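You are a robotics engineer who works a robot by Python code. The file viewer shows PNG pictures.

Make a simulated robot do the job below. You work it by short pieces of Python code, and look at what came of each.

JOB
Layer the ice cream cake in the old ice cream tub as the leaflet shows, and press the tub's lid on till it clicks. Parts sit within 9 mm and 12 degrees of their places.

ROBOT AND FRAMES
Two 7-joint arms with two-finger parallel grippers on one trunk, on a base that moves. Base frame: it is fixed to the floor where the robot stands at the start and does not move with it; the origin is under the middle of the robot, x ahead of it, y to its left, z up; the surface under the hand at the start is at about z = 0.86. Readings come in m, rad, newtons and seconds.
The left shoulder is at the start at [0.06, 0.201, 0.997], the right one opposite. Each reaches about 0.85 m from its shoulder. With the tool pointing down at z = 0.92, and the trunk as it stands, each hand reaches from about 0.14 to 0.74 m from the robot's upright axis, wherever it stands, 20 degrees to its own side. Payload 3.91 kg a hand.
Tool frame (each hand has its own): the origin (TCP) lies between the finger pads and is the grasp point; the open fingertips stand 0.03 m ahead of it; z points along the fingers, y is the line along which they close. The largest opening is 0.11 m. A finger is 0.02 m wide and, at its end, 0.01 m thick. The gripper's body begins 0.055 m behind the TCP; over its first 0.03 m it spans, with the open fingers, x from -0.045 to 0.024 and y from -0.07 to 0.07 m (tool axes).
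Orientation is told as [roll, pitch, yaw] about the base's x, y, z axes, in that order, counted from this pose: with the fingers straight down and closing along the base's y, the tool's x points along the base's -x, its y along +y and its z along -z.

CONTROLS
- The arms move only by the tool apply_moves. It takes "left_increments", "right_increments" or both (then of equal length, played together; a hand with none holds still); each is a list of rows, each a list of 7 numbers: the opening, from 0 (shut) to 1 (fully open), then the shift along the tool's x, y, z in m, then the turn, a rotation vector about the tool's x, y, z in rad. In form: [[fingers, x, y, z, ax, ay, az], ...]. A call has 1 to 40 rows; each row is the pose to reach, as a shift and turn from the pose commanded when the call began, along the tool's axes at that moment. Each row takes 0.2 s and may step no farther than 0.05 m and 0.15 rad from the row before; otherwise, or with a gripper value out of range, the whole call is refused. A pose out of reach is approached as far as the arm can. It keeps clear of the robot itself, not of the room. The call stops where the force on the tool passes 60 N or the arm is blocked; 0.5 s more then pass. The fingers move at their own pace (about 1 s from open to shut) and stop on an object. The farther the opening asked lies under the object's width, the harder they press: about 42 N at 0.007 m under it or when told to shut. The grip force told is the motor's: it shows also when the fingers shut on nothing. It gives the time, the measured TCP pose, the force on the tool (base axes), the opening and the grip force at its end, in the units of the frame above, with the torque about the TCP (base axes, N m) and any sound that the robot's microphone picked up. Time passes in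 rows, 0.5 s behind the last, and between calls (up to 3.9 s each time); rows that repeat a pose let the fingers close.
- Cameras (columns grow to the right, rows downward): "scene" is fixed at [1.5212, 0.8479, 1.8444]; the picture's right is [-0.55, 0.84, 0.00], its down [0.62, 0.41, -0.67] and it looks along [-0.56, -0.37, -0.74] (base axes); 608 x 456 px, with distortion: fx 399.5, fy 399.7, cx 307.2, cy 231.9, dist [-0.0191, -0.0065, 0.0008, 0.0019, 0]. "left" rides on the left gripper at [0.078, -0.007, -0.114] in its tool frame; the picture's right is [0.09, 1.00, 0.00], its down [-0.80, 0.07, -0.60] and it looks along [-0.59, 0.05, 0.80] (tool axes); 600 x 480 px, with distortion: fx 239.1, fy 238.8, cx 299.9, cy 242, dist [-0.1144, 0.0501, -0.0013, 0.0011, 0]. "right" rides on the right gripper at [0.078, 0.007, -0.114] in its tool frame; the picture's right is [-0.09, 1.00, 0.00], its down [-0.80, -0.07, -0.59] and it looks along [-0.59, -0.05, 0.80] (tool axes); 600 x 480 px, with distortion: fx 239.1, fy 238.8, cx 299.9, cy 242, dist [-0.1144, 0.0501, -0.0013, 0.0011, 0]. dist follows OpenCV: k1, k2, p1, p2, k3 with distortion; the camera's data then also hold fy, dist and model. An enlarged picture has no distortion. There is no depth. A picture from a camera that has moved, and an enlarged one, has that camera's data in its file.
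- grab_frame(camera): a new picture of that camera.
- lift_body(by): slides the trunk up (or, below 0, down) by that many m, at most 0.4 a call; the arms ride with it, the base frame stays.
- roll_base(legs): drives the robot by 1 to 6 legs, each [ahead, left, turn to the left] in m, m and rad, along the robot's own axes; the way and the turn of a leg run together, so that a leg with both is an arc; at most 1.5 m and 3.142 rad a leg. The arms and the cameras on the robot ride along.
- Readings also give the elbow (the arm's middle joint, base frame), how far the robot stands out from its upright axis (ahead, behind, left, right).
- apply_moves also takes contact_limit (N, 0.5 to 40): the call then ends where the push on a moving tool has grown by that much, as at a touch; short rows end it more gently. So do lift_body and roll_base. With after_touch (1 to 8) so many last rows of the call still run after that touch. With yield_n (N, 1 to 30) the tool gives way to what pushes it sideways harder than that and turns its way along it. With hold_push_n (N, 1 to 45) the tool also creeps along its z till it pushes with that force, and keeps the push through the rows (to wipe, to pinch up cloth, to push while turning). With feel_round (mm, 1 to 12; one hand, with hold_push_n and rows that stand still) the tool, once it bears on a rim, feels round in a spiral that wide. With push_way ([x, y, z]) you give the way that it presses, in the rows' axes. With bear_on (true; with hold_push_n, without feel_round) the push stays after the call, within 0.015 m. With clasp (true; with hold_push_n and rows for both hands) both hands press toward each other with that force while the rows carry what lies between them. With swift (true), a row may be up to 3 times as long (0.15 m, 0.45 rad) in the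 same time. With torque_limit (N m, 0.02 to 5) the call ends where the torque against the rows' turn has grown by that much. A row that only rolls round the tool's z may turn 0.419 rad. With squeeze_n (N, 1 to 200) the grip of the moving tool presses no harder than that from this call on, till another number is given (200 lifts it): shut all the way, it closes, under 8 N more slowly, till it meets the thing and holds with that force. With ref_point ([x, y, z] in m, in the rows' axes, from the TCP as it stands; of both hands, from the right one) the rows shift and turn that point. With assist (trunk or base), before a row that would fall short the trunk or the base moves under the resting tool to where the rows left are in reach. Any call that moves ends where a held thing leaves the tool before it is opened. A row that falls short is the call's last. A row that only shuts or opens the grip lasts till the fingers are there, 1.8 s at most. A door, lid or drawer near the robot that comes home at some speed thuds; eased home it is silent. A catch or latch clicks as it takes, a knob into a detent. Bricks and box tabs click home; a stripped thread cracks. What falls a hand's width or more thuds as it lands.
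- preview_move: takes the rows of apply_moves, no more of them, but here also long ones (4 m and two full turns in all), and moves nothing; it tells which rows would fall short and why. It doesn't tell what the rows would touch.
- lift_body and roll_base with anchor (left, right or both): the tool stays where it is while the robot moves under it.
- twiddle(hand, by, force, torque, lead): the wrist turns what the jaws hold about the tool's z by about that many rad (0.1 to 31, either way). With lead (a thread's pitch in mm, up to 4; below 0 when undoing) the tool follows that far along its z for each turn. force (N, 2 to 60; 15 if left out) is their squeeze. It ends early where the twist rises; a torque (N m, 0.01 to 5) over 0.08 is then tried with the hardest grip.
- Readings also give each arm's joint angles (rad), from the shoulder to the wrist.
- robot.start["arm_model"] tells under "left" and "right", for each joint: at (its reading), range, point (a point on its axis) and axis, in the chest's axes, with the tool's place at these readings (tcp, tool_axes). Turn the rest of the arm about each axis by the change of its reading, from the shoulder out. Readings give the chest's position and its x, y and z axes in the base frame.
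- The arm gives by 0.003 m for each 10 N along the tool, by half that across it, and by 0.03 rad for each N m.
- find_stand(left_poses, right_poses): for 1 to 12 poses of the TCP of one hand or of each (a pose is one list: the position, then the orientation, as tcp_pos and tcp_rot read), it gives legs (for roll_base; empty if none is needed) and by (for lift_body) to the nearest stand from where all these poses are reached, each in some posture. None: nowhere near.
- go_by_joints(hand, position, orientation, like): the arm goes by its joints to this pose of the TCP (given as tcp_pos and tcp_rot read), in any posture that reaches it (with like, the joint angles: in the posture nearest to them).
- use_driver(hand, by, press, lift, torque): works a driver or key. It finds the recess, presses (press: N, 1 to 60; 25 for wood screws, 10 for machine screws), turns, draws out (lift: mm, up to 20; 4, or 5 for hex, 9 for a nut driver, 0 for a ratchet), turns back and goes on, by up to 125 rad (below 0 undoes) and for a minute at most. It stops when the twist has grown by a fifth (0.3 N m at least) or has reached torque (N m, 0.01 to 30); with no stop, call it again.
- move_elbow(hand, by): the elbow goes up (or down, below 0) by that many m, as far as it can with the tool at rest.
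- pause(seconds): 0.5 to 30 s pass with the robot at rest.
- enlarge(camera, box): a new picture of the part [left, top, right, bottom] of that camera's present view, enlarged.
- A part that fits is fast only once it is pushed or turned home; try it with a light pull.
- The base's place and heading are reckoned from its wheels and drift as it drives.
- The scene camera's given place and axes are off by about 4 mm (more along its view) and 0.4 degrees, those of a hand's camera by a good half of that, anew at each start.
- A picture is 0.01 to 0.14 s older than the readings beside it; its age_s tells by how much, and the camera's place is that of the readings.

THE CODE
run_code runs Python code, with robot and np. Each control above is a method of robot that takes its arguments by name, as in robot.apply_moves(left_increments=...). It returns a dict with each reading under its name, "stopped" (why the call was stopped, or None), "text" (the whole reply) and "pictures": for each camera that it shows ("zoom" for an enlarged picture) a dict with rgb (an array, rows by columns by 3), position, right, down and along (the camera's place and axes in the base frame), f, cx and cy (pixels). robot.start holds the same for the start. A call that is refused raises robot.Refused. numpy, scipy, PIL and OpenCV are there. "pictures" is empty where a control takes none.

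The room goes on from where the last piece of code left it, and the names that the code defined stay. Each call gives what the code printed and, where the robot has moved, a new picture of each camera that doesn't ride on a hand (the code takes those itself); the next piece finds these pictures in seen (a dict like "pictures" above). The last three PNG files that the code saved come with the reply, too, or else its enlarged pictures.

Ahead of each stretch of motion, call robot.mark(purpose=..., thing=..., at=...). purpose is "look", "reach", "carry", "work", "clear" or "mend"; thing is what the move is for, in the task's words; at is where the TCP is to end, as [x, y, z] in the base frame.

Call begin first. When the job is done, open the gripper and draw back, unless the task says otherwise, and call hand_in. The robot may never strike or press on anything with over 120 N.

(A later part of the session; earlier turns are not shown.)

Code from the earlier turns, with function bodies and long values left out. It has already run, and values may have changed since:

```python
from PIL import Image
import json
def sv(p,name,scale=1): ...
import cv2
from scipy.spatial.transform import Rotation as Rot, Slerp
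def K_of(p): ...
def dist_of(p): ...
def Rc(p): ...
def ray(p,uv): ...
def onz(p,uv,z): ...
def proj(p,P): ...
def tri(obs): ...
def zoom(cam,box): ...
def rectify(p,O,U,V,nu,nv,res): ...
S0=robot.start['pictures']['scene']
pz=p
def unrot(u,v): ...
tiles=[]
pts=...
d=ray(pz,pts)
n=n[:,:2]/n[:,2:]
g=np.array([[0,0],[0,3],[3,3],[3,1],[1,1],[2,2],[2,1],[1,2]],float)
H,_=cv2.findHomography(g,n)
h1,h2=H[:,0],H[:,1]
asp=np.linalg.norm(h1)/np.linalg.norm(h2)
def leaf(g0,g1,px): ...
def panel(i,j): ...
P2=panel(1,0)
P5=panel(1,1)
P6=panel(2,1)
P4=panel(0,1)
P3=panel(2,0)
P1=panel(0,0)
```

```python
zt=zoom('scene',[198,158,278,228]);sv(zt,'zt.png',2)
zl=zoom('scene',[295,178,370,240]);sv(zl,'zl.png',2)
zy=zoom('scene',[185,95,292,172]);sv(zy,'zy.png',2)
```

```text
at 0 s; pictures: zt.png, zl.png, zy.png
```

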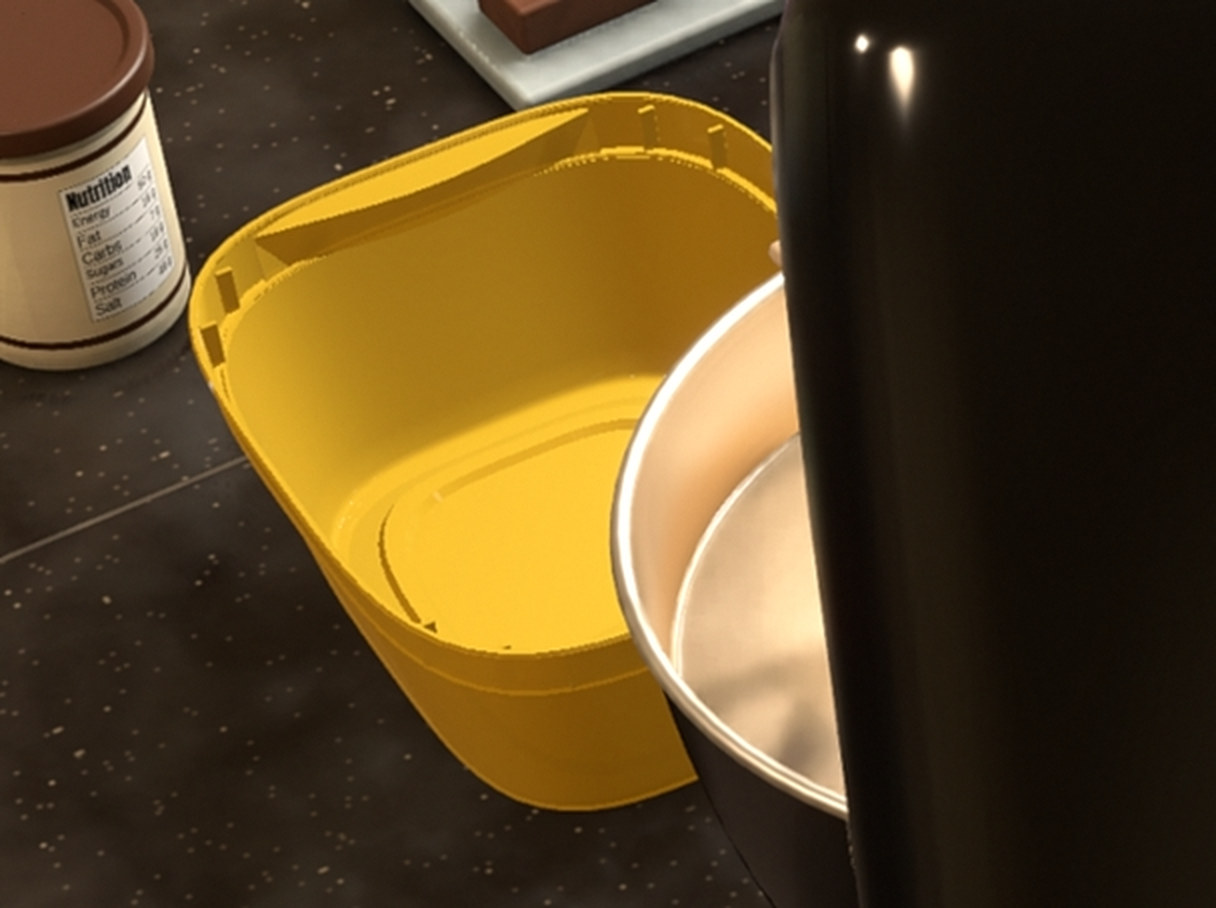

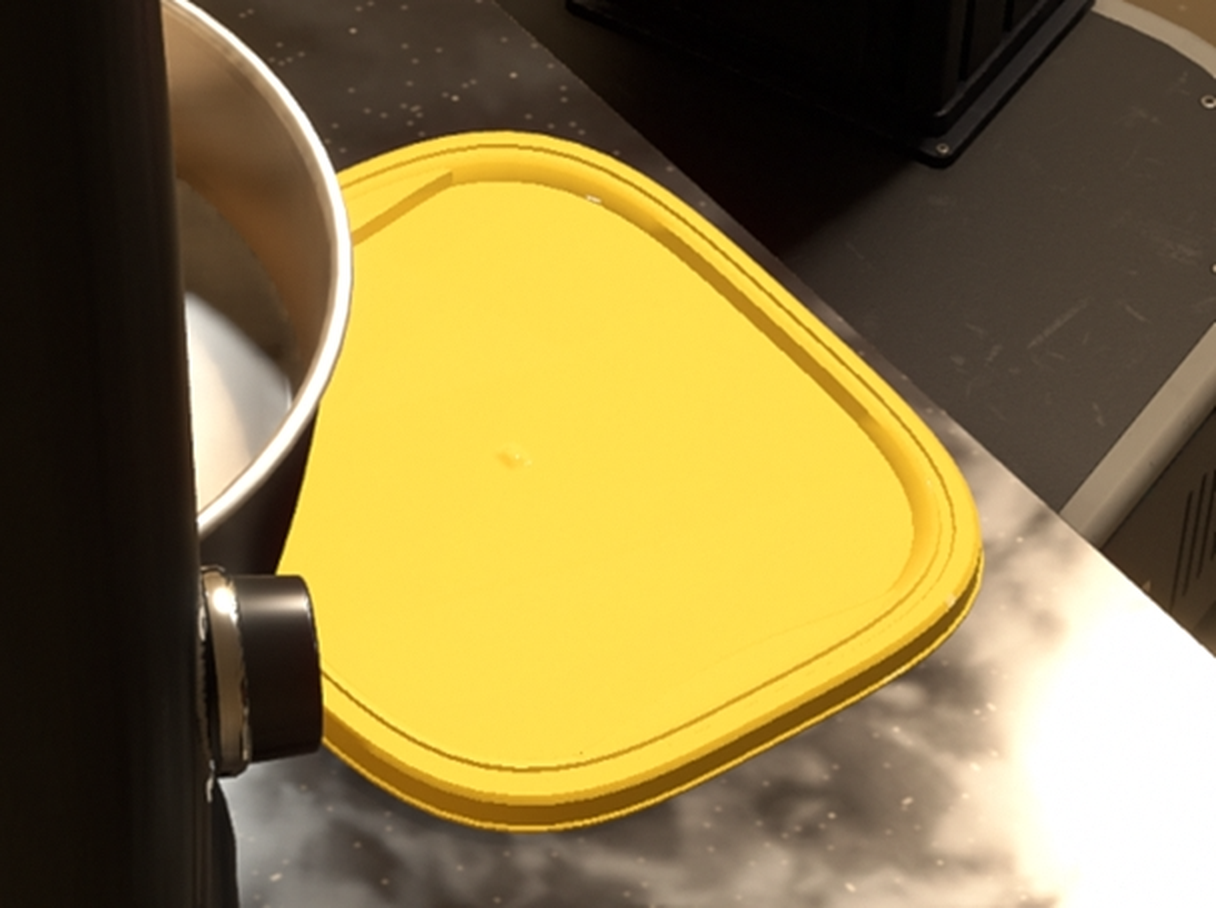

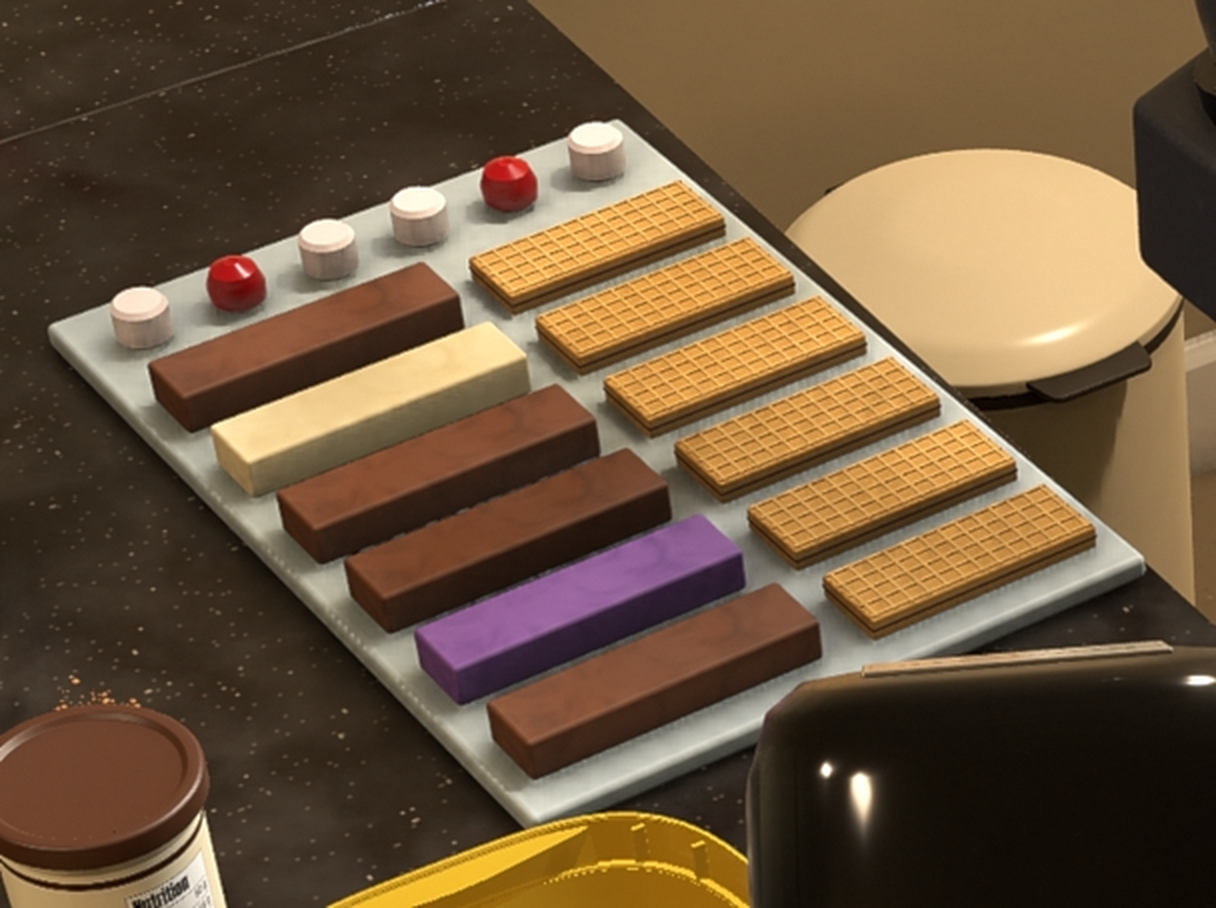

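```python
zly=zoom('left',[85,105,300,275]);sv(zly,'zly.png',2)
zry=zoom('right',[235,115,480,275]);sv(zry,'zry.png',2)
zrl=zoom('right',[480,220,600,440]);sv(zrl,'zrl.png',2)
```

```text
at 0 s; pictures: zly.png, zry.png, zrl.png
```

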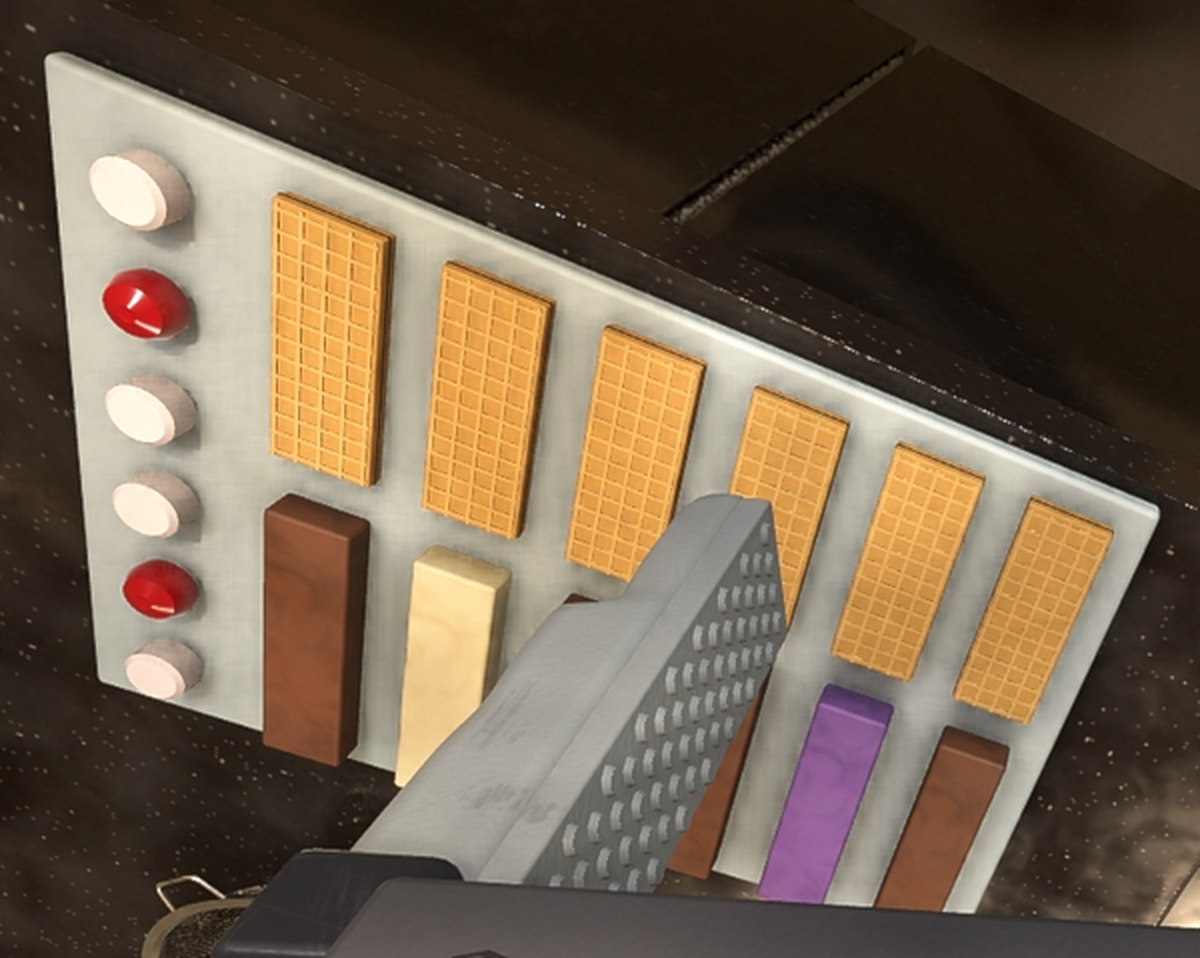

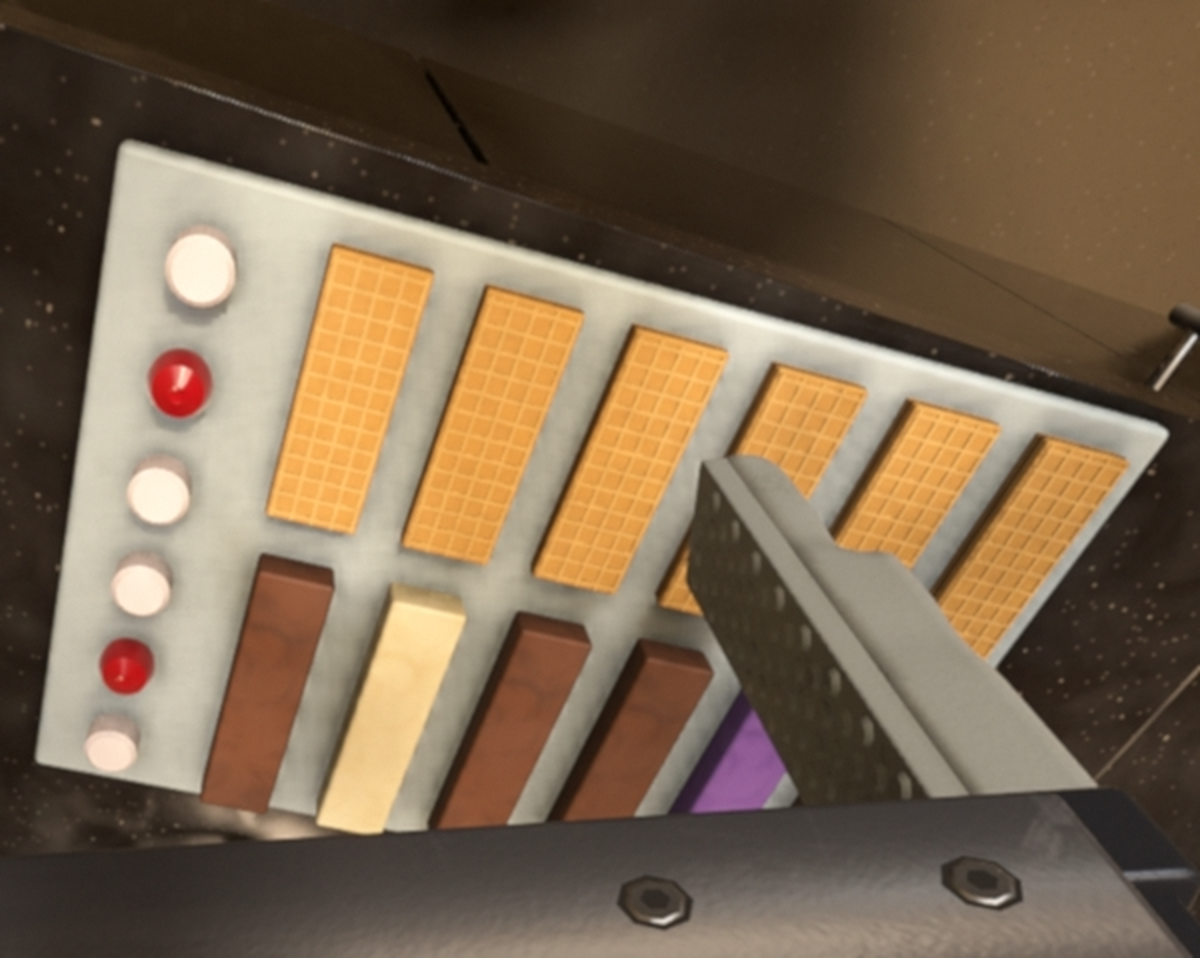

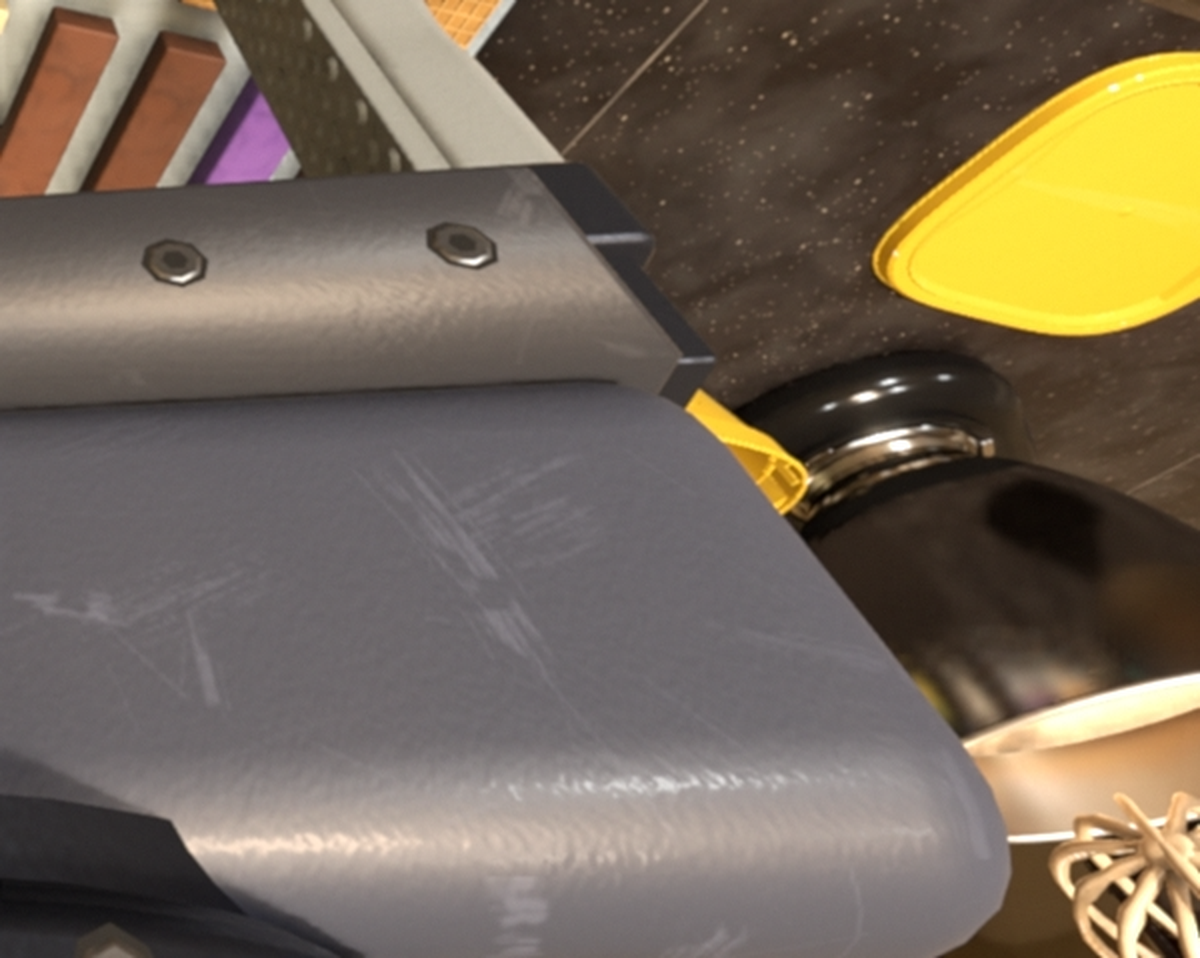

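```python
from scipy.optimize import least_squares
N=None
obs={
'W1':([(682,181),(724,219),(512,301),(470,262)],[(275,197),(385,238),(366,487),(271,453)],[(332,247),(432,274),(354,533),(267,514)]),
'W2':([(750,237),(794,277),(580,362),(536,320)],[(444,266),(548,304),(515,538),(422,507)],[(487,290),(584,315),(488,564),(404,545)]),
'W3':([(819,296),(865,337),(650,424),(604,381)],[(604,331),(703,367),N,(567,558)],[(637,330),(729,355),(615,593),(536,574)]),
'W4':([(893,357),(940,399),(722,489),(675,444)],[(755,391),(849,427),N,N],[(778,368),(866,392),N,N]),
'W5':([(967,420),(1016,464),(798,556),(749,510)],[(896,449),(985,482),(909,680),(832,653)],[(914,405),(999,428),N,N]),
'W6':([(1046,485),(1096,531),(875,627),(824,578)],[(1029,503),(1113,535),(1028,723),(954,697)],[(1046,440),(1129,463),N,N]),
'B1':([(420,261),(459,294),(186,400),(149,364)],[(265,510),(353,540),(338,767),(262,742)],[(257,570),(333,586),(266,813),(201,801)]),
'B2':([(490,321),(526,354),(249,462),(211,426)],[(414,563),(497,591),N,(395,783)],[(391,600),(465,616),(381,835),(318,825)]),
'B3':([(558,384),(596,419),(315,530),(276,493)],[N]*4,[(520,629),(591,645),N,N]),
'B4':([(628,448),(668,485),(385,599),(345,560)],[N]*4,[(644,657),(712,672),N,N]),
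'B5':([(701,513),(743,552),(457,670),(415,629)],[(820,702),(886,725),N,N],[N]*4),
'B6':([(778,584),(820,624),(531,745),(488,702)],[(939,745),(1004,768),N,N],[N]*4),
'M1':([(596,137)],[(124,191)],[(200,272)]),'C1':([(509,184)],[(146,304)],[(180,383)]),
'M2':([(418,201)],[(136,414)],[(158,497)]),'M3':([(327,235)],[(141,509)],[(140,590)]),
'C2':([(236,283)],[(159,589)],[(127,666)]),'M4':([(141,302)],[(152,674)],[(111,750)]),
}
def h2(uv,s=2): return (np.array(uv,float)+.5)/s-.5
def corr(p,x):
    q=dict(p);R=Rot.from_rotvec(x[3:6]).as_matrix()
    q['position']=np.array(p['position'])+x[:3]
    for k in('right','down','along'): q[k]=R@np.array(p[k])
    return q
cams=[zy,zly,zry]
tracks=[]
for k,v in obs.items():
    for j in range(len(v[0])):
        o=[(c,cams[c],h2(v[c][j])) for c in range(3) if v[c][j] is not None]
        if len(o)>1: tracks.append((k,j,o))
tracks.append(('lid',0,[(0,zl,h2((514,457))),(2,zrl,h2((1126,211)))]))
X0=np.array([tri([(p,uv) for c,p,uv in o])[0] for k,j,o in tracks])
def res(x):
    X=x[18:].reshape(-1,3);r=[]
    for (k,j,o),P in zip(tracks,X):
        for c,p,uv in o: r+=list((proj(corr(p,x[6*c:6*c+6]),P)[0]-uv)/0.8)
    r+=list(x[:3]/.004)+list(x[3:6]/.006)
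    for c in(1,2): r+=list(x[6*c:6*c+3]/.002)+list(x[6*c+3:6*c+6]/.004)
    return np.array(r)
s=least_squares(res,np.r_[np.zeros(18),X0.ravel()],x_scale=.01)
print(s.cost,s.x[:18].reshape(3,6))
XS=s.x[:6];XL=s.x[6:12];XR=s.x[12:18]
for (k,j,o),P,P0 in zip(tracks,s.x[18:].reshape(-1,3),X0): print(k,j,P,P0)
```

```text
39.11754017547818 [[ 0.0032 -0.0016 -0.0013  0.0005 -0.0072  0.012 ]
 [-0.0003 -0.0012 -0.0001  0.0016 -0.0019 -0.0017]
 [-0.0005  0.0016  0.0005 -0.0014  0.0016  0.0015]]
W1 0 [ 0.3482 -0.2906  0.8744] [ 0.3397 -0.2798  0.8916]
W1 1 [ 0.359  -0.2593  0.8736] [ 0.3503 -0.25    0.8894]
W1 2 [ 0.4497 -0.291   0.8744] [ 0.4379 -0.2811  0.8905]
W1 3 [ 0.4389 -0.322   0.8747] [ 0.4272 -0.3107  0.8919]
W2 0 [ 0.3655 -0.2413  0.875 ] [ 0.3566 -0.2327  0.8902]
W2 1 [ 0.3762 -0.2098  0.8741] [ 0.3673 -0.2023  0.888 ]
W2 2 [ 0.4669 -0.2411  0.8743] [ 0.455  -0.2333  0.8888]
W2 3 [ 0.4559 -0.2725  0.8753] [ 0.444  -0.2635  0.8908]
W3 0 [ 0.3829 -0.1919  0.8753] [ 0.3739 -0.185   0.8887]
W3 1 [ 0.3938 -0.1603  0.8743] [ 0.3847 -0.1542  0.8868]
W3 2 [ 0.4843 -0.1916  0.8744] [ 0.4696 -0.187   0.8863]
W3 3 [ 0.473  -0.2229  0.8754] [ 0.4611 -0.2158  0.8893]
W4 0 [ 0.3999 -0.1428  0.8749] [ 0.3908 -0.1371  0.887 ]
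W4 1 [ 0.4111 -0.111   0.8741] [ 0.402  -0.106   0.8854]
W5 0 [ 0.4172 -0.0939  0.8749] [ 0.4082 -0.0892  0.8858]
W5 1 [ 0.4284 -0.0619  0.874 ] [ 0.4194 -0.0577  0.8842]
W5 2 [ 0.5182 -0.0937  0.8742] [ 0.5031 -0.0829  0.8898]
W5 3 [ 0.5074 -0.1246  0.8755] [ 0.4924 -0.1125  0.8919]
W6 0 [ 0.4342 -0.0447  0.875 ] [ 0.4253 -0.0407  0.8848]
W6 1 [ 0.4457 -0.0125  0.8744] [ 0.4369 -0.0091  0.8834]
W6 2 [ 0.5358 -0.0444  0.8739] [ 0.5205 -0.0354  0.8881]
W6 3 [ 0.5246 -0.0757  0.8755] [ 0.5094 -0.0656  0.8904]
B1 0 [ 0.4585 -0.3275  0.8824] [ 0.4458 -0.3162  0.8993]
B1 1 [ 0.4679 -0.2991  0.8825] [ 0.4552 -0.2893  0.8985]
B1 2 [ 0.5778 -0.3373  0.8831] [ 0.5619 -0.3271  0.8982]
B1 3 [ 0.5681 -0.3652  0.883 ] [ 0.5521 -0.3536  0.8988]
B2 0 [ 0.4753 -0.2777  0.8829] [ 0.4626 -0.2687  0.8983]
B2 1 [ 0.4851 -0.2499  0.8832] [ 0.4724 -0.242   0.8976]
B2 2 [ 0.5947 -0.2884  0.8838] [ 0.5756 -0.2828  0.8967]
B2 3 [ 0.5856 -0.3158  0.8837] [ 0.5696 -0.3065  0.8982]
B3 0 [ 0.4922 -0.2289  0.8825] [ 0.4766 -0.2238  0.8953]
B3 1 [ 0.502  -0.2014  0.8828] [ 0.4865 -0.197   0.8948]
B4 0 [ 0.5094 -0.1799  0.8825] [ 0.4942 -0.176   0.8939]
B4 1 [ 0.5192 -0.1524  0.8825] [ 0.5042 -0.149   0.8931]
B5 0 [ 0.5268 -0.1297  0.8834] [ 0.5112 -0.1177  0.8993]
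B5 1 [ 0.5361 -0.103   0.8828] [ 0.5204 -0.0921  0.898 ]
B6 0 [ 0.5441 -0.0808  0.8828] [ 0.5284 -0.0708  0.8975]
B6 1 [ 0.5541 -0.0536  0.8826] [ 0.5383 -0.0445  0.8965]
M1 0 [ 0.3496 -0.3333  0.8813] [ 0.341  -0.3202  0.8998]
C1 0 [ 0.3877 -0.3464  0.8744] [ 0.3776 -0.3332  0.8932]
M2 0 [ 0.4252 -0.3597  0.8817] [ 0.4136 -0.3462  0.9001]
M3 0 [ 0.4629 -0.3731  0.8814] [ 0.4499 -0.3596  0.8994]
C2 0 [ 0.5012 -0.3862  0.8751] [ 0.4869 -0.3726  0.8928]
M4 0 [ 0.538  -0.399   0.8817] [ 0.5226 -0.3855  0.8987]
lid 0 [0.6745 0.3484 0.8627] [0.6676 0.3528 0.8681]
at 0 s; pictures: none, as the robot has not moved
```

```python
PT={}
for (k,j,o),P in zip(tracks,s.x[18:].reshape(-1,3)): PT[(k,j)]=P
zyc=corr(zy,XS);ztc=corr(zt,XS);zlc=corr(zl,XS);S0c=corr(S0,XS)
parts={}
for k,v in obs.items():
    if k[0] in 'WB':
        z=0.8746 if k[0]=='W' else 0.8829
        C=np.array([PT.get((k,j),onz(zyc,h2(v[0][j]),z)) for j in range(4)])
        a=(C[2]+C[3]-C[0]-C[1])/2;b=(C[1]+C[2]-C[0]-C[3])/2
        parts[k]=C.mean(0);print(k,C.mean(0),np.linalg.norm(a).round(4),np.linalg.norm(b).round(4),np.degrees(np.arctan2(a[1],a[0])).round(1))
    else: parts[k]=PT[(k,0)]
TH=np.radians(-19.2)
A=np.array([np.cos(TH),np.sin(TH),0]);B=np.array([-np.sin(TH),np.cos(TH),0]);UP=np.array([0,0,1.])
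def ab(P): P=np.array(P);return np.stack([P@A,P@B,P[...,2]],-1)
def W(a,b,z): return a*A+b*B+z*UP
for k in parts: print(k,ab(parts[k]))
def top(p,a0,a1,b0,b1,z,res=0.0003,grid=0.02):
    # picture: up = +a, left = +b
    nu=int((b1-b0)/res);nv=int((a1-a0)/res)
    im=rectify(p,W(a1,b1,z),-B,-A,nu,nv,res).copy()
    if grid:
        ov=im.copy()
        for a in np.arange(np.ceil(a0/grid)*grid,a1,grid):
            y=int(round((a1-a)/res));cv2.line(ov,(0,y),(nu,y),(0,255,255),1);cv2.putText(im,f'{a:.2f}',(2,y-2),0,.45,(0,255,255),1);cv2.putText(ov,f'{a:.2f}',(2,y-2),0,.45,(0,255,255),1)
        for b in np.arange(np.ceil(b0/grid)*grid,b1,grid):
            x=int(round((b1-b)/res));cv2.line(ov,(x,0),(x,nv),(0,255,255),1);cv2.putText(im,f'{b:.2f}',(x+2,12),0,.45,(0,255,255),1);cv2.putText(ov,f'{b:.2f}',(x+2,12),0,.45,(0,255,255),1)
        im=cv2.addWeighted(im,.65,ov,.35,0)
    return im
print('lid',ab(PT[('lid',0)]))
print('tub',ab(onz(ztc,h2([(256,240),(586,112),(520,655)]),0.945)))
Image.fromarray(top(zlc,.38,.66,.40,.70,0.869)).save('t1.png')
Image.fromarray(top(ztc,.52,.80,.14,.46,0.945)).save('t2.png')
Image.fromarray(top(S0c,.2,1.2,-.5,1.1,0.86,0.0013,0.1)).save('t3.png')
print(json.dumps(robot.start['arm_model'],default=lambda x:np.array(x).tolist()))
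```

```text
W1 [ 0.399  -0.2907  0.8743] 0.096 0.0329 -19.2
W2 [ 0.4161 -0.2412  0.8747] 0.0958 0.0333 -19.1
W3 [ 0.4335 -0.1917  0.8748] 0.0955 0.0334 -19.0
W4 [ 0.4505 -0.1429  0.8746] 0.0954 0.0344 -19.6
W5 [ 0.4678 -0.0935  0.8747] 0.0952 0.0333 -19.2
W6 [ 0.4851 -0.0443  0.8747] 0.0956 0.0337 -19.2
B1 [ 0.5181 -0.3323  0.8827] 0.1161 0.0297 -19.1
B2 [ 0.5351 -0.283   0.8834] 0.1164 0.0292 -19.2
B3 [ 0.5521 -0.2345  0.8828] 0.1166 0.0291 -19.4
B4 [ 0.569  -0.1854  0.8827] 0.1161 0.0293 -19.4
B5 [ 0.586  -0.1361  0.883 ] 0.116 0.029 -19.9
B6 [ 0.6035 -0.0868  0.8828] 0.1157 0.0294 -19.9
W1 [ 0.4724 -0.1434  0.8743]
W2 [ 0.4723 -0.0909  0.8747]
W3 [ 0.4724 -0.0385  0.8748]
W4 [0.4724 0.0132 0.8746]
W5 [0.4725 0.0655 0.8747]
W6 [0.4727 0.1177 0.8747]
B1 [ 0.5985 -0.1434  0.8827]
B2 [ 0.5984 -0.0912  0.8834]
B3 [ 0.5985 -0.0399  0.8828]
B4 [0.5984 0.012  0.8827]
B5 [0.5981 0.0642 0.883 ]
B6 [0.5985 0.1164 0.8828]
M1 [ 0.4397 -0.1998  0.8813]
C1 [ 0.48   -0.1996  0.8744]
M2 [ 0.5199 -0.1998  0.8817]
M3 [ 0.5599 -0.2002  0.8814]
C2 [ 0.6003 -0.1999  0.8751]
M4 [ 0.6393 -0.1999  0.8817]
lid [0.5224 0.5509 0.8627]
tub [[0.7941 0.2482 0.945 ]
 [0.6966 0.2545 0.945 ]
 [0.8158 0.4284 0.945 ]]
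{"left": {"at": [-1.12172, 0.28449, -0.28327, 1.32348, -0.15691, 1.80519, 0.82275], "range": [[-2.25147, 2.25147], [-1.46608, 2.05949], [-2.56563, 2.56563], [0.03491, 2.6529], [-2.86234, 2.86234], [-2.00713, 2.00713], [-3.00197, 3.00197]], "point": [[0.0592, 0.1467, -0.151], [0.0591, 0.202, 0.0002], [0.0713, 0.2113, 0.1004], [0.0999, 0.2332, 0.3342], [0.166, 0.162, 0.3575], [0.3064, 0.0108, 0.407], [0.3064, 0.0107, 0.337]], "axis": [[-0.0009, 0.3435, 0.9392], [0.901, 0.4077, -0.1483], [-0.1209, -0.0922, -0.9884], [0.7487, 0.6453, -0.1518], [-0.6615, 0.7127, -0.2333], [0.7329, 0.6803, 0.0002], [-0.0009, 0.0007, 1.0]], "slides": [false, false, false, false, false, false, false], "tcp": [0.3065, 0.0107, 0.202], "tool_axes": [[-1.0, -0.0001, -0.0009], [-0.0001, 1.0, -0.0007], [0.0009, -0.0007, -1.0]]}, "right": {"at": [0.29182, -0.12182, 0.34523, 1.62944, -0.30892, 1.64166, 0.03107], "range": [[-2.25147, 2.25147], [-1.46608, 2.05949], [-2.56563, 2.56563], [0.03491, 2.6529], [-2.86234, 2.86234], [-2.00713, 2.00713], [-3.00197, 3.00197]], "point": [[0.0592, -0.1457, -0.1508], [0.0591, -0.2008, 0.0004], [0.0472, -0.2319, 0.0962], [0.0195, -0.3046, 0.3196], [0.119, -0.3015, 0.3268], [0.3305, -0.2949, 0.342], [0.3306, -0.295, 0.272]], "axis": [[0.0009, 0.3423, -0.9396], [0.2874, 0.8998, 0.3281], [-0.1172, -0.307, 0.9445], [-0.0513, 0.9516, 0.3029], [0.997, 0.0309, 0.0717], [-0.031, 0.9995, -0.0004], [0.0009, -0.0004, -1.0]], "slides": [false, false, false, false, false, false, false], "tcp": [0.3307, -0.295, 0.137], "tool_axes": [[-1.0, 0.0002, -0.0009], [0.0002, 1.0, -0.0004], [0.0009, -0.0004, -1.0]]}}
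at 0 s; pictures: t1.png, t2.png, t3.png
```

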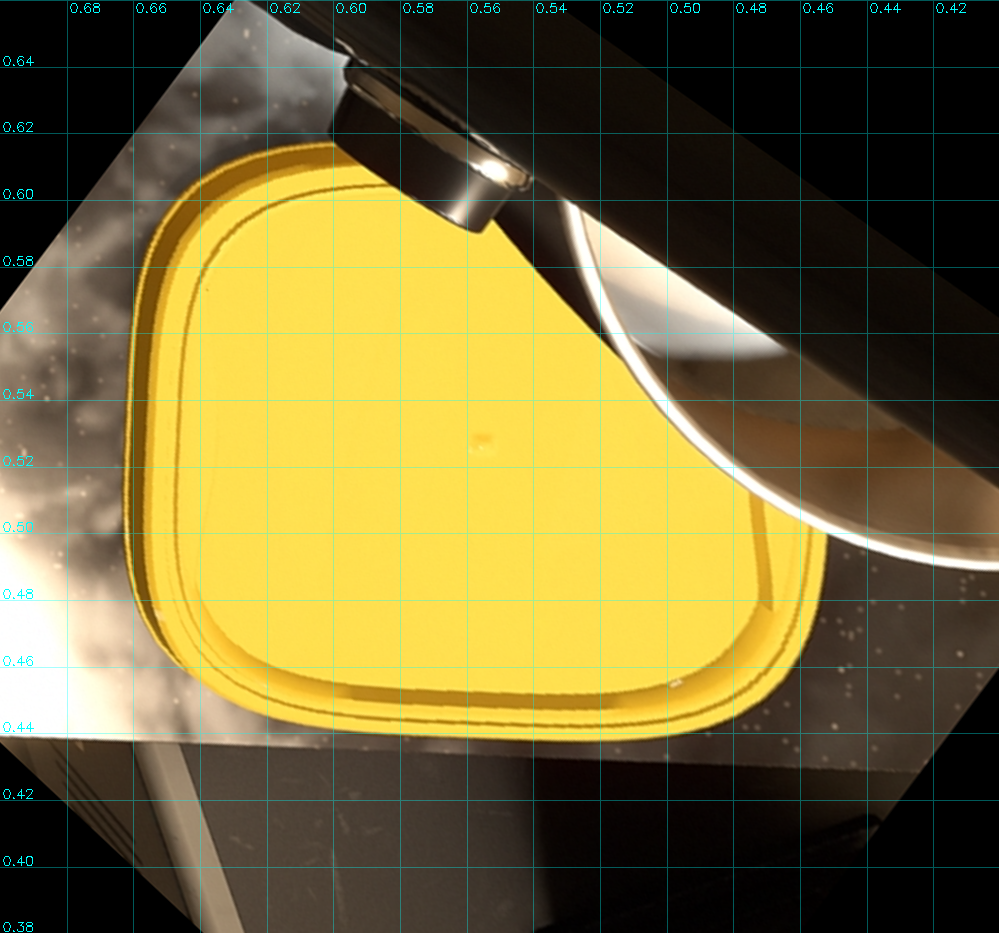

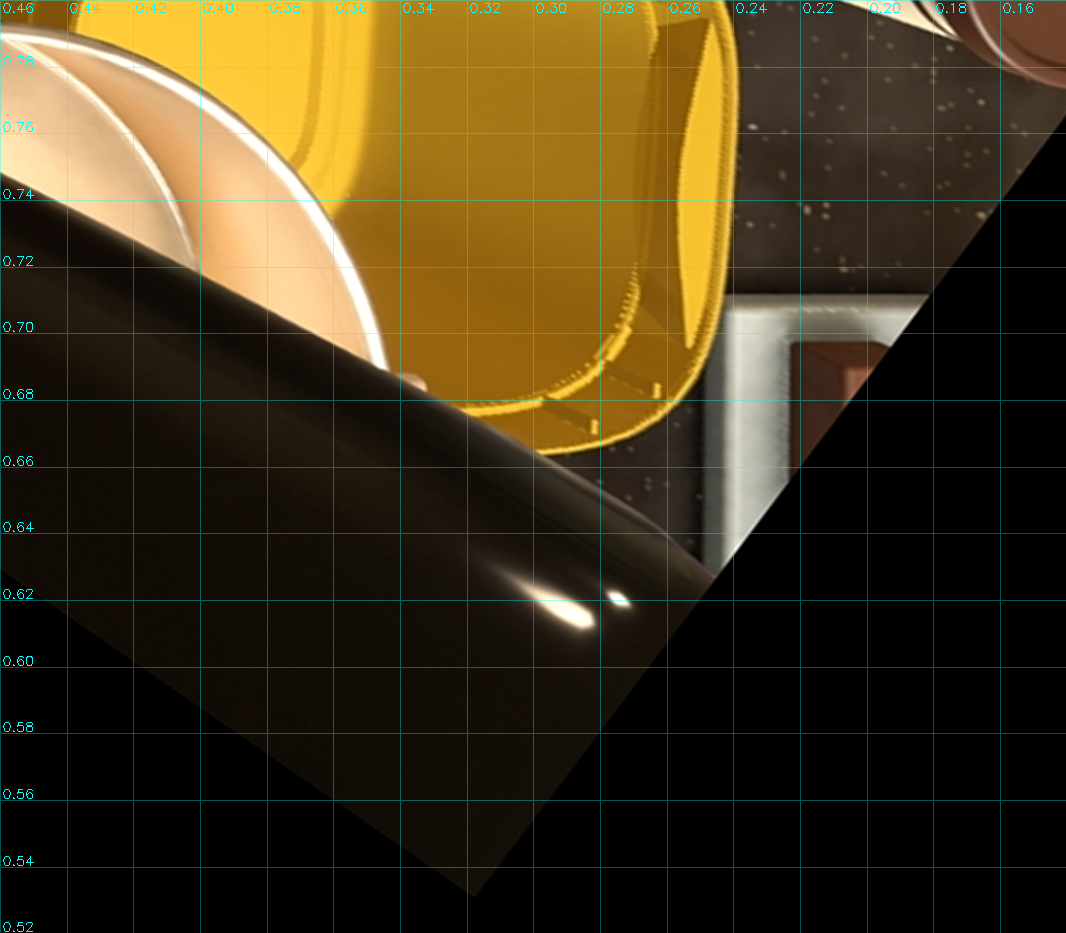

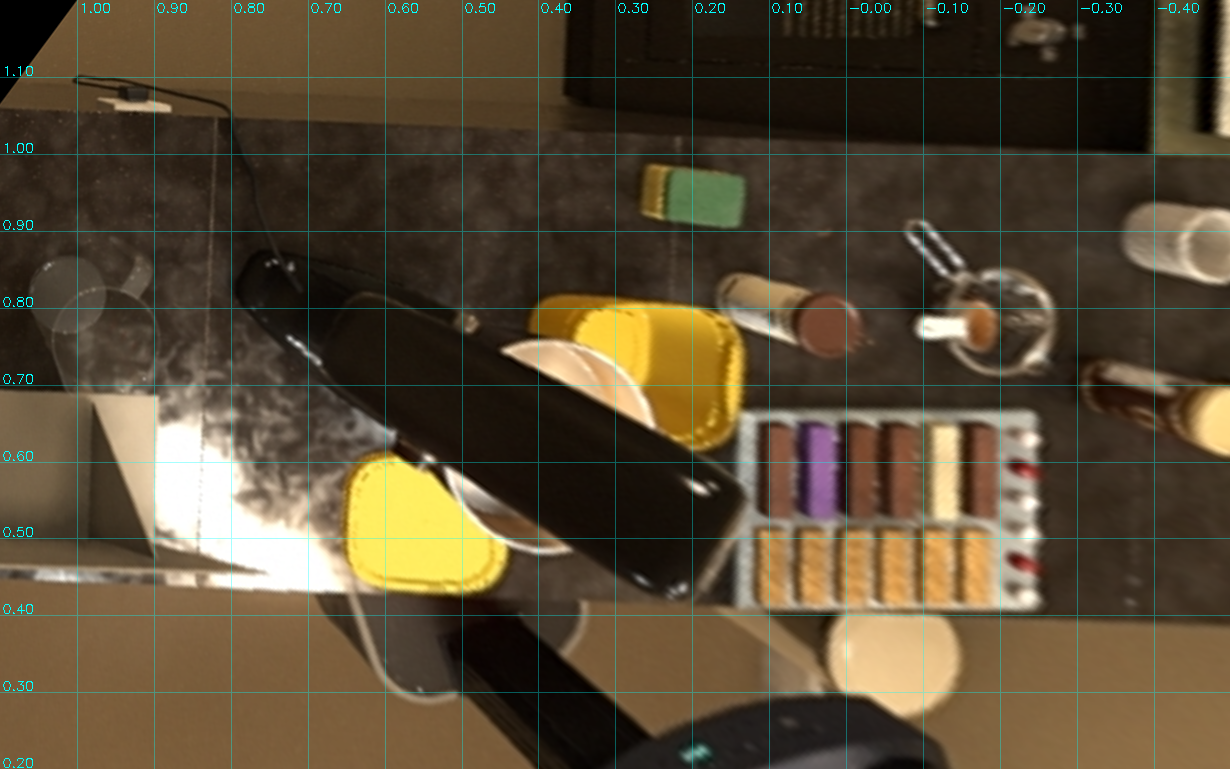

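```python
zf=zoom('scene',[210,5,330,75]);sv(zf,'zf.png',2)
zm=zoom('scene',[200,140,370,310]);sv(zm,'zm.png',2)
zb=zoom('left',[170,0,480,230]);sv(zb,'zb.png',2)
```

```text
at 0 s; pictures: zf.png, zm.png, zb.png
```

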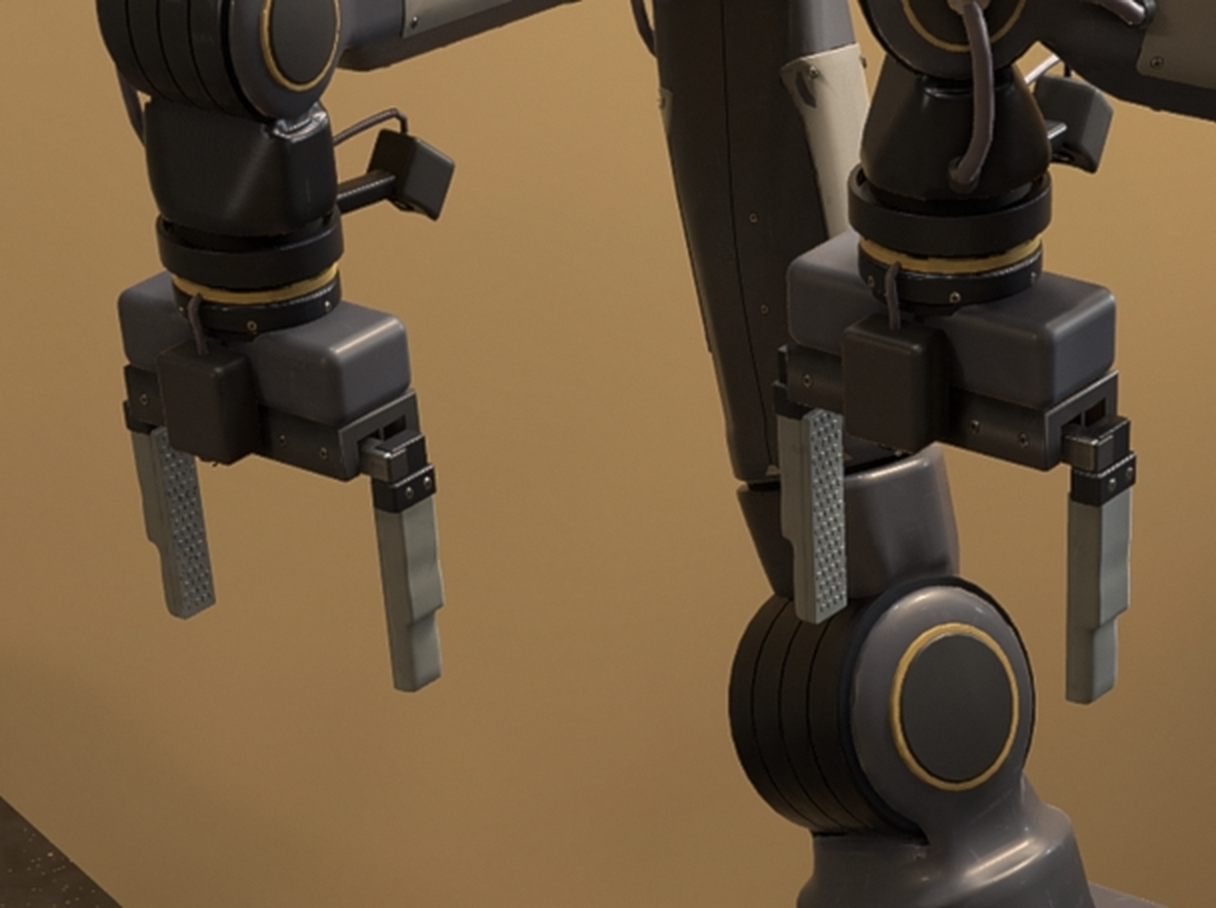

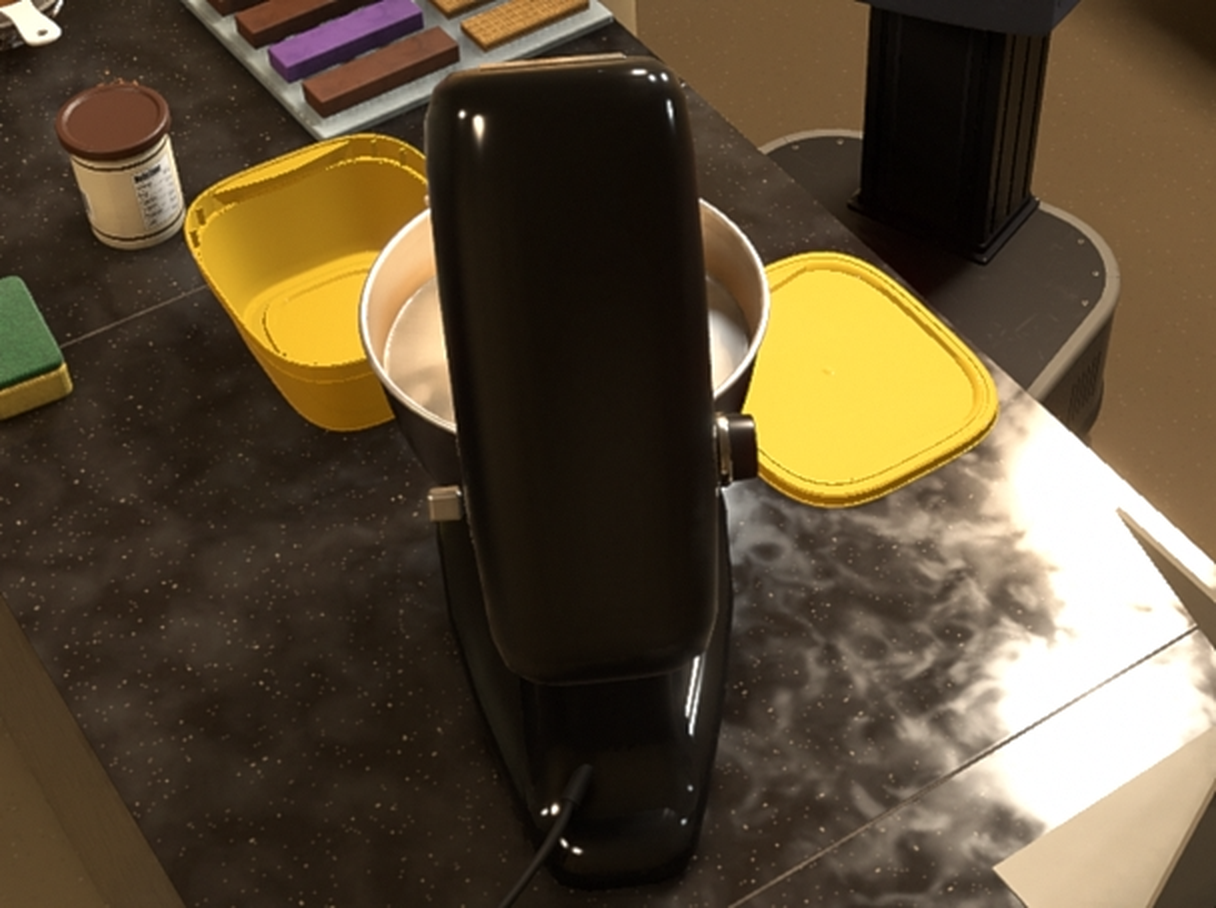

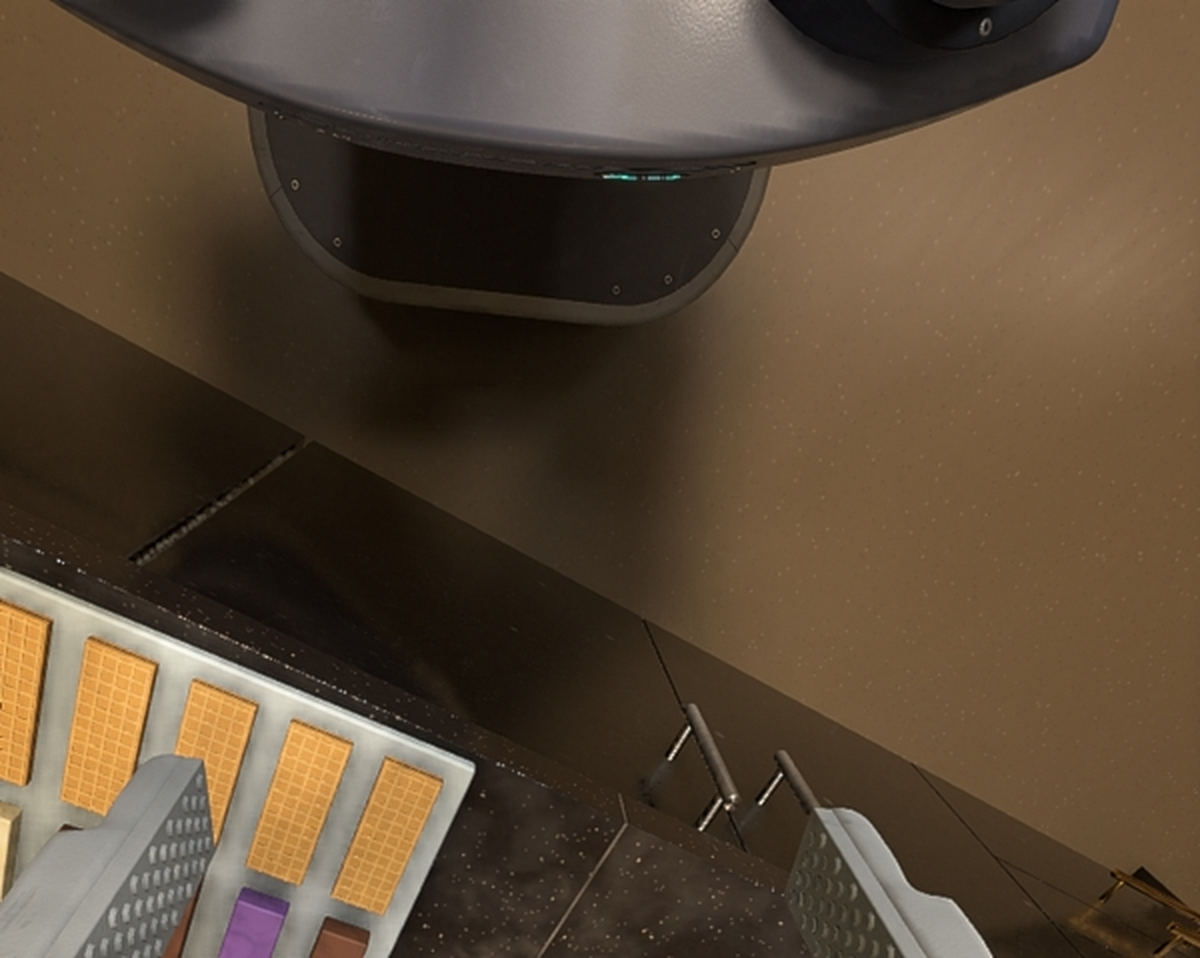

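```python
zmc=corr(zm,XS);zrlc=corr(zrl,XR);zbc=corr(zb,XL);zfc=corr(zf,XS)
ps=h2([(425,214),(380,255),(362,320),(385,380),(450,428),(705,203),(750,245),(768,300),(752,360),(718,393)])
pr=h2([(968,742),(1050,706),(1130,684),(1195,674)])
def f(x):
    r=list(np.linalg.norm(onz(zmc,ps,x[2])[:,:2]-x[:2],axis=1)-x[3])+list(np.linalg.norm(onz(zrlc,pr,x[2])[:,:2]-x[:2],axis=1)-x[3])
    r+=list(np.linalg.norm(onz(zrlc,h2([(1015,838),(1060,836)]),x[2])[:,:2]-x[:2],axis=1)-x[3])
    return r
o=least_squares(f,[.9,.3,1.05,.11]);print('bowl',ab(o.x[:3]),o.x[3],np.round(o.fun,3))
for z in(1.15,1.2,1.25,1.3):print('head front',z,ab(onz(zmc,h2([(435,80),(680,65)]),z)).tolist())
print('mixer foot',ab(onz(zmc,h2([(550,875),(695,870)]),.86)),ab(onz(zrlc,h2([(740,408),(830,365),(930,350),(1010,385)]),.86)))
for z in(0.15,.2,.25,.3):print('base front',z,onz(zbc,h2([(380,303),(620,325),(768,190),(248,120)]),z).tolist())
for z in(.8,.85):print('chest front',z,onz(zbc,h2([(560,170),(1095,60)]),z).tolist())
print('edge',ab(onz(zbc,h2([(100,590),(627,824),(780,895)]),.86)))
print('handle',ab(onz(zbc,h2([(732,800)]),.75)))
# finger tips in the scene picture
for nm,key,uv in(('R','right_tcp_pos',[(199,610),(410,678)]),('L','left_tcp_pos',[(831,615),(1085,690)])):
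    T=np.array(robot.start[key]);print(nm,proj(zfc,[T+[0,-.055,-.03],T+[0,.055,-.03]])*2,proj(zf,[T+[0,-.055,-.03],T+[0,.055,-.03]])*2,uv)
Image.fromarray(top(ztc,.64,.88,.2,.52,0.945)).save('t2.png')
Image.fromarray(top(ztc,.60,.86,.12,.46,0.864)).save('t3.png')
```

```text
bowl [0.7249 0.5664 1.0511] 0.11014258020884468 [-0.     0.001  0.     0.     0.    -0.001 -0.001 -0.     0.001 -0.001 -0.005  0.002  0.003 -0.    -0.001  0.001]
head front 1.15 [[0.739850646727893, 0.47527043672801406, 1.15], [0.6289024820632045, 0.5429178246878407, 1.15]]
head front 1.2 [[0.7702532876600184, 0.5348090892146721, 1.2], [0.6673093393393313, 0.5975761411187064, 1.2000000000000002]]
head front 1.25 [[0.8006559285921437, 0.59434774170133, 1.25], [0.705716196615458, 0.6522344575495721, 1.25]]
head front 1.3 [[0.8310585695242692, 0.6538863941879878, 1.3], [0.7441230538915847, 0.7068927739804378, 1.3]]
mixer foot [[0.877  0.7566 0.86  ]
 [0.8133 0.8006 0.86  ]] [[0.7206 0.4854 0.86  ]
 [0.6704 0.5066 0.86  ]
 [0.6436 0.5541 0.86  ]
 [0.6587 0.6324 0.86  ]]
base front 0.15 [[0.24305962119779484, -0.12921373440076808, 0.1499999999999999], [0.23932723368466532, 0.1308137925635797, 0.1499999999999999], [0.11605843568019081, 0.2613478973842403, 0.1499999999999999], [0.11025000886106302, -0.2581126668013026, 0.1499999999999999]]
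base front 0.2 [[0.24252715215507703, -0.12361490484150302, 0.19999999999999996], [0.23895540065310633, 0.1252214517054895, 0.19999999999999996], [0.12099189529097483, 0.25013757665540665, 0.19999999999999996], [0.11543345390665259, -0.24696623258667616, 0.19999999999999996]]
base front 0.25 [[0.24199468311235922, -0.11801607528223794, 0.25], [0.2385835676215473, 0.11962911084739936, 0.25], [0.12592535490175888, 0.23892725592657293, 0.25], [0.1206168989522422, -0.23581979837204967, 0.25]]
base front 0.3 [[0.2414622140696414, -0.11241724572297289, 0.30000000000000004], [0.2382117345899883, 0.11403676998930916, 0.30000000000000004], [0.13085881451254294, 0.22771693519773922, 0.30000000000000004], [0.1258003439978318, -0.22467336415742317, 0.30000000000000004]]
chest front 0.8 [[0.1817630080077552, 0.02241588332942245, 0.8], [0.12777056272466192, 0.2407057491917378, 0.8]]
chest front 0.85 [[0.18654311265640564, 0.020311306558550332, 0.85], [0.13782591150184137, 0.21727351579835405, 0.85]]
edge [[ 0.4041 -0.0577  0.86  ]
 [ 0.4116  0.2443  0.86  ]
 [ 0.4162  0.355   0.86  ]]
handle [0.411  0.3442 0.75  ]
R [[204.3469 602.8783]
 [410.3492 670.1601]] [[143.0477 639.5782]
 [349.4623 706.3711]] [(199, 610), (410, 678)]
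L [[ 833.4573  608.5491]
 [1078.2458  682.8816]] [[ 771.4475  644.6044]
 [1015.9302  718.2487]] [(831, 615), (1085, 690)]
at 0 s; pictures: t2.png, t3.png
```

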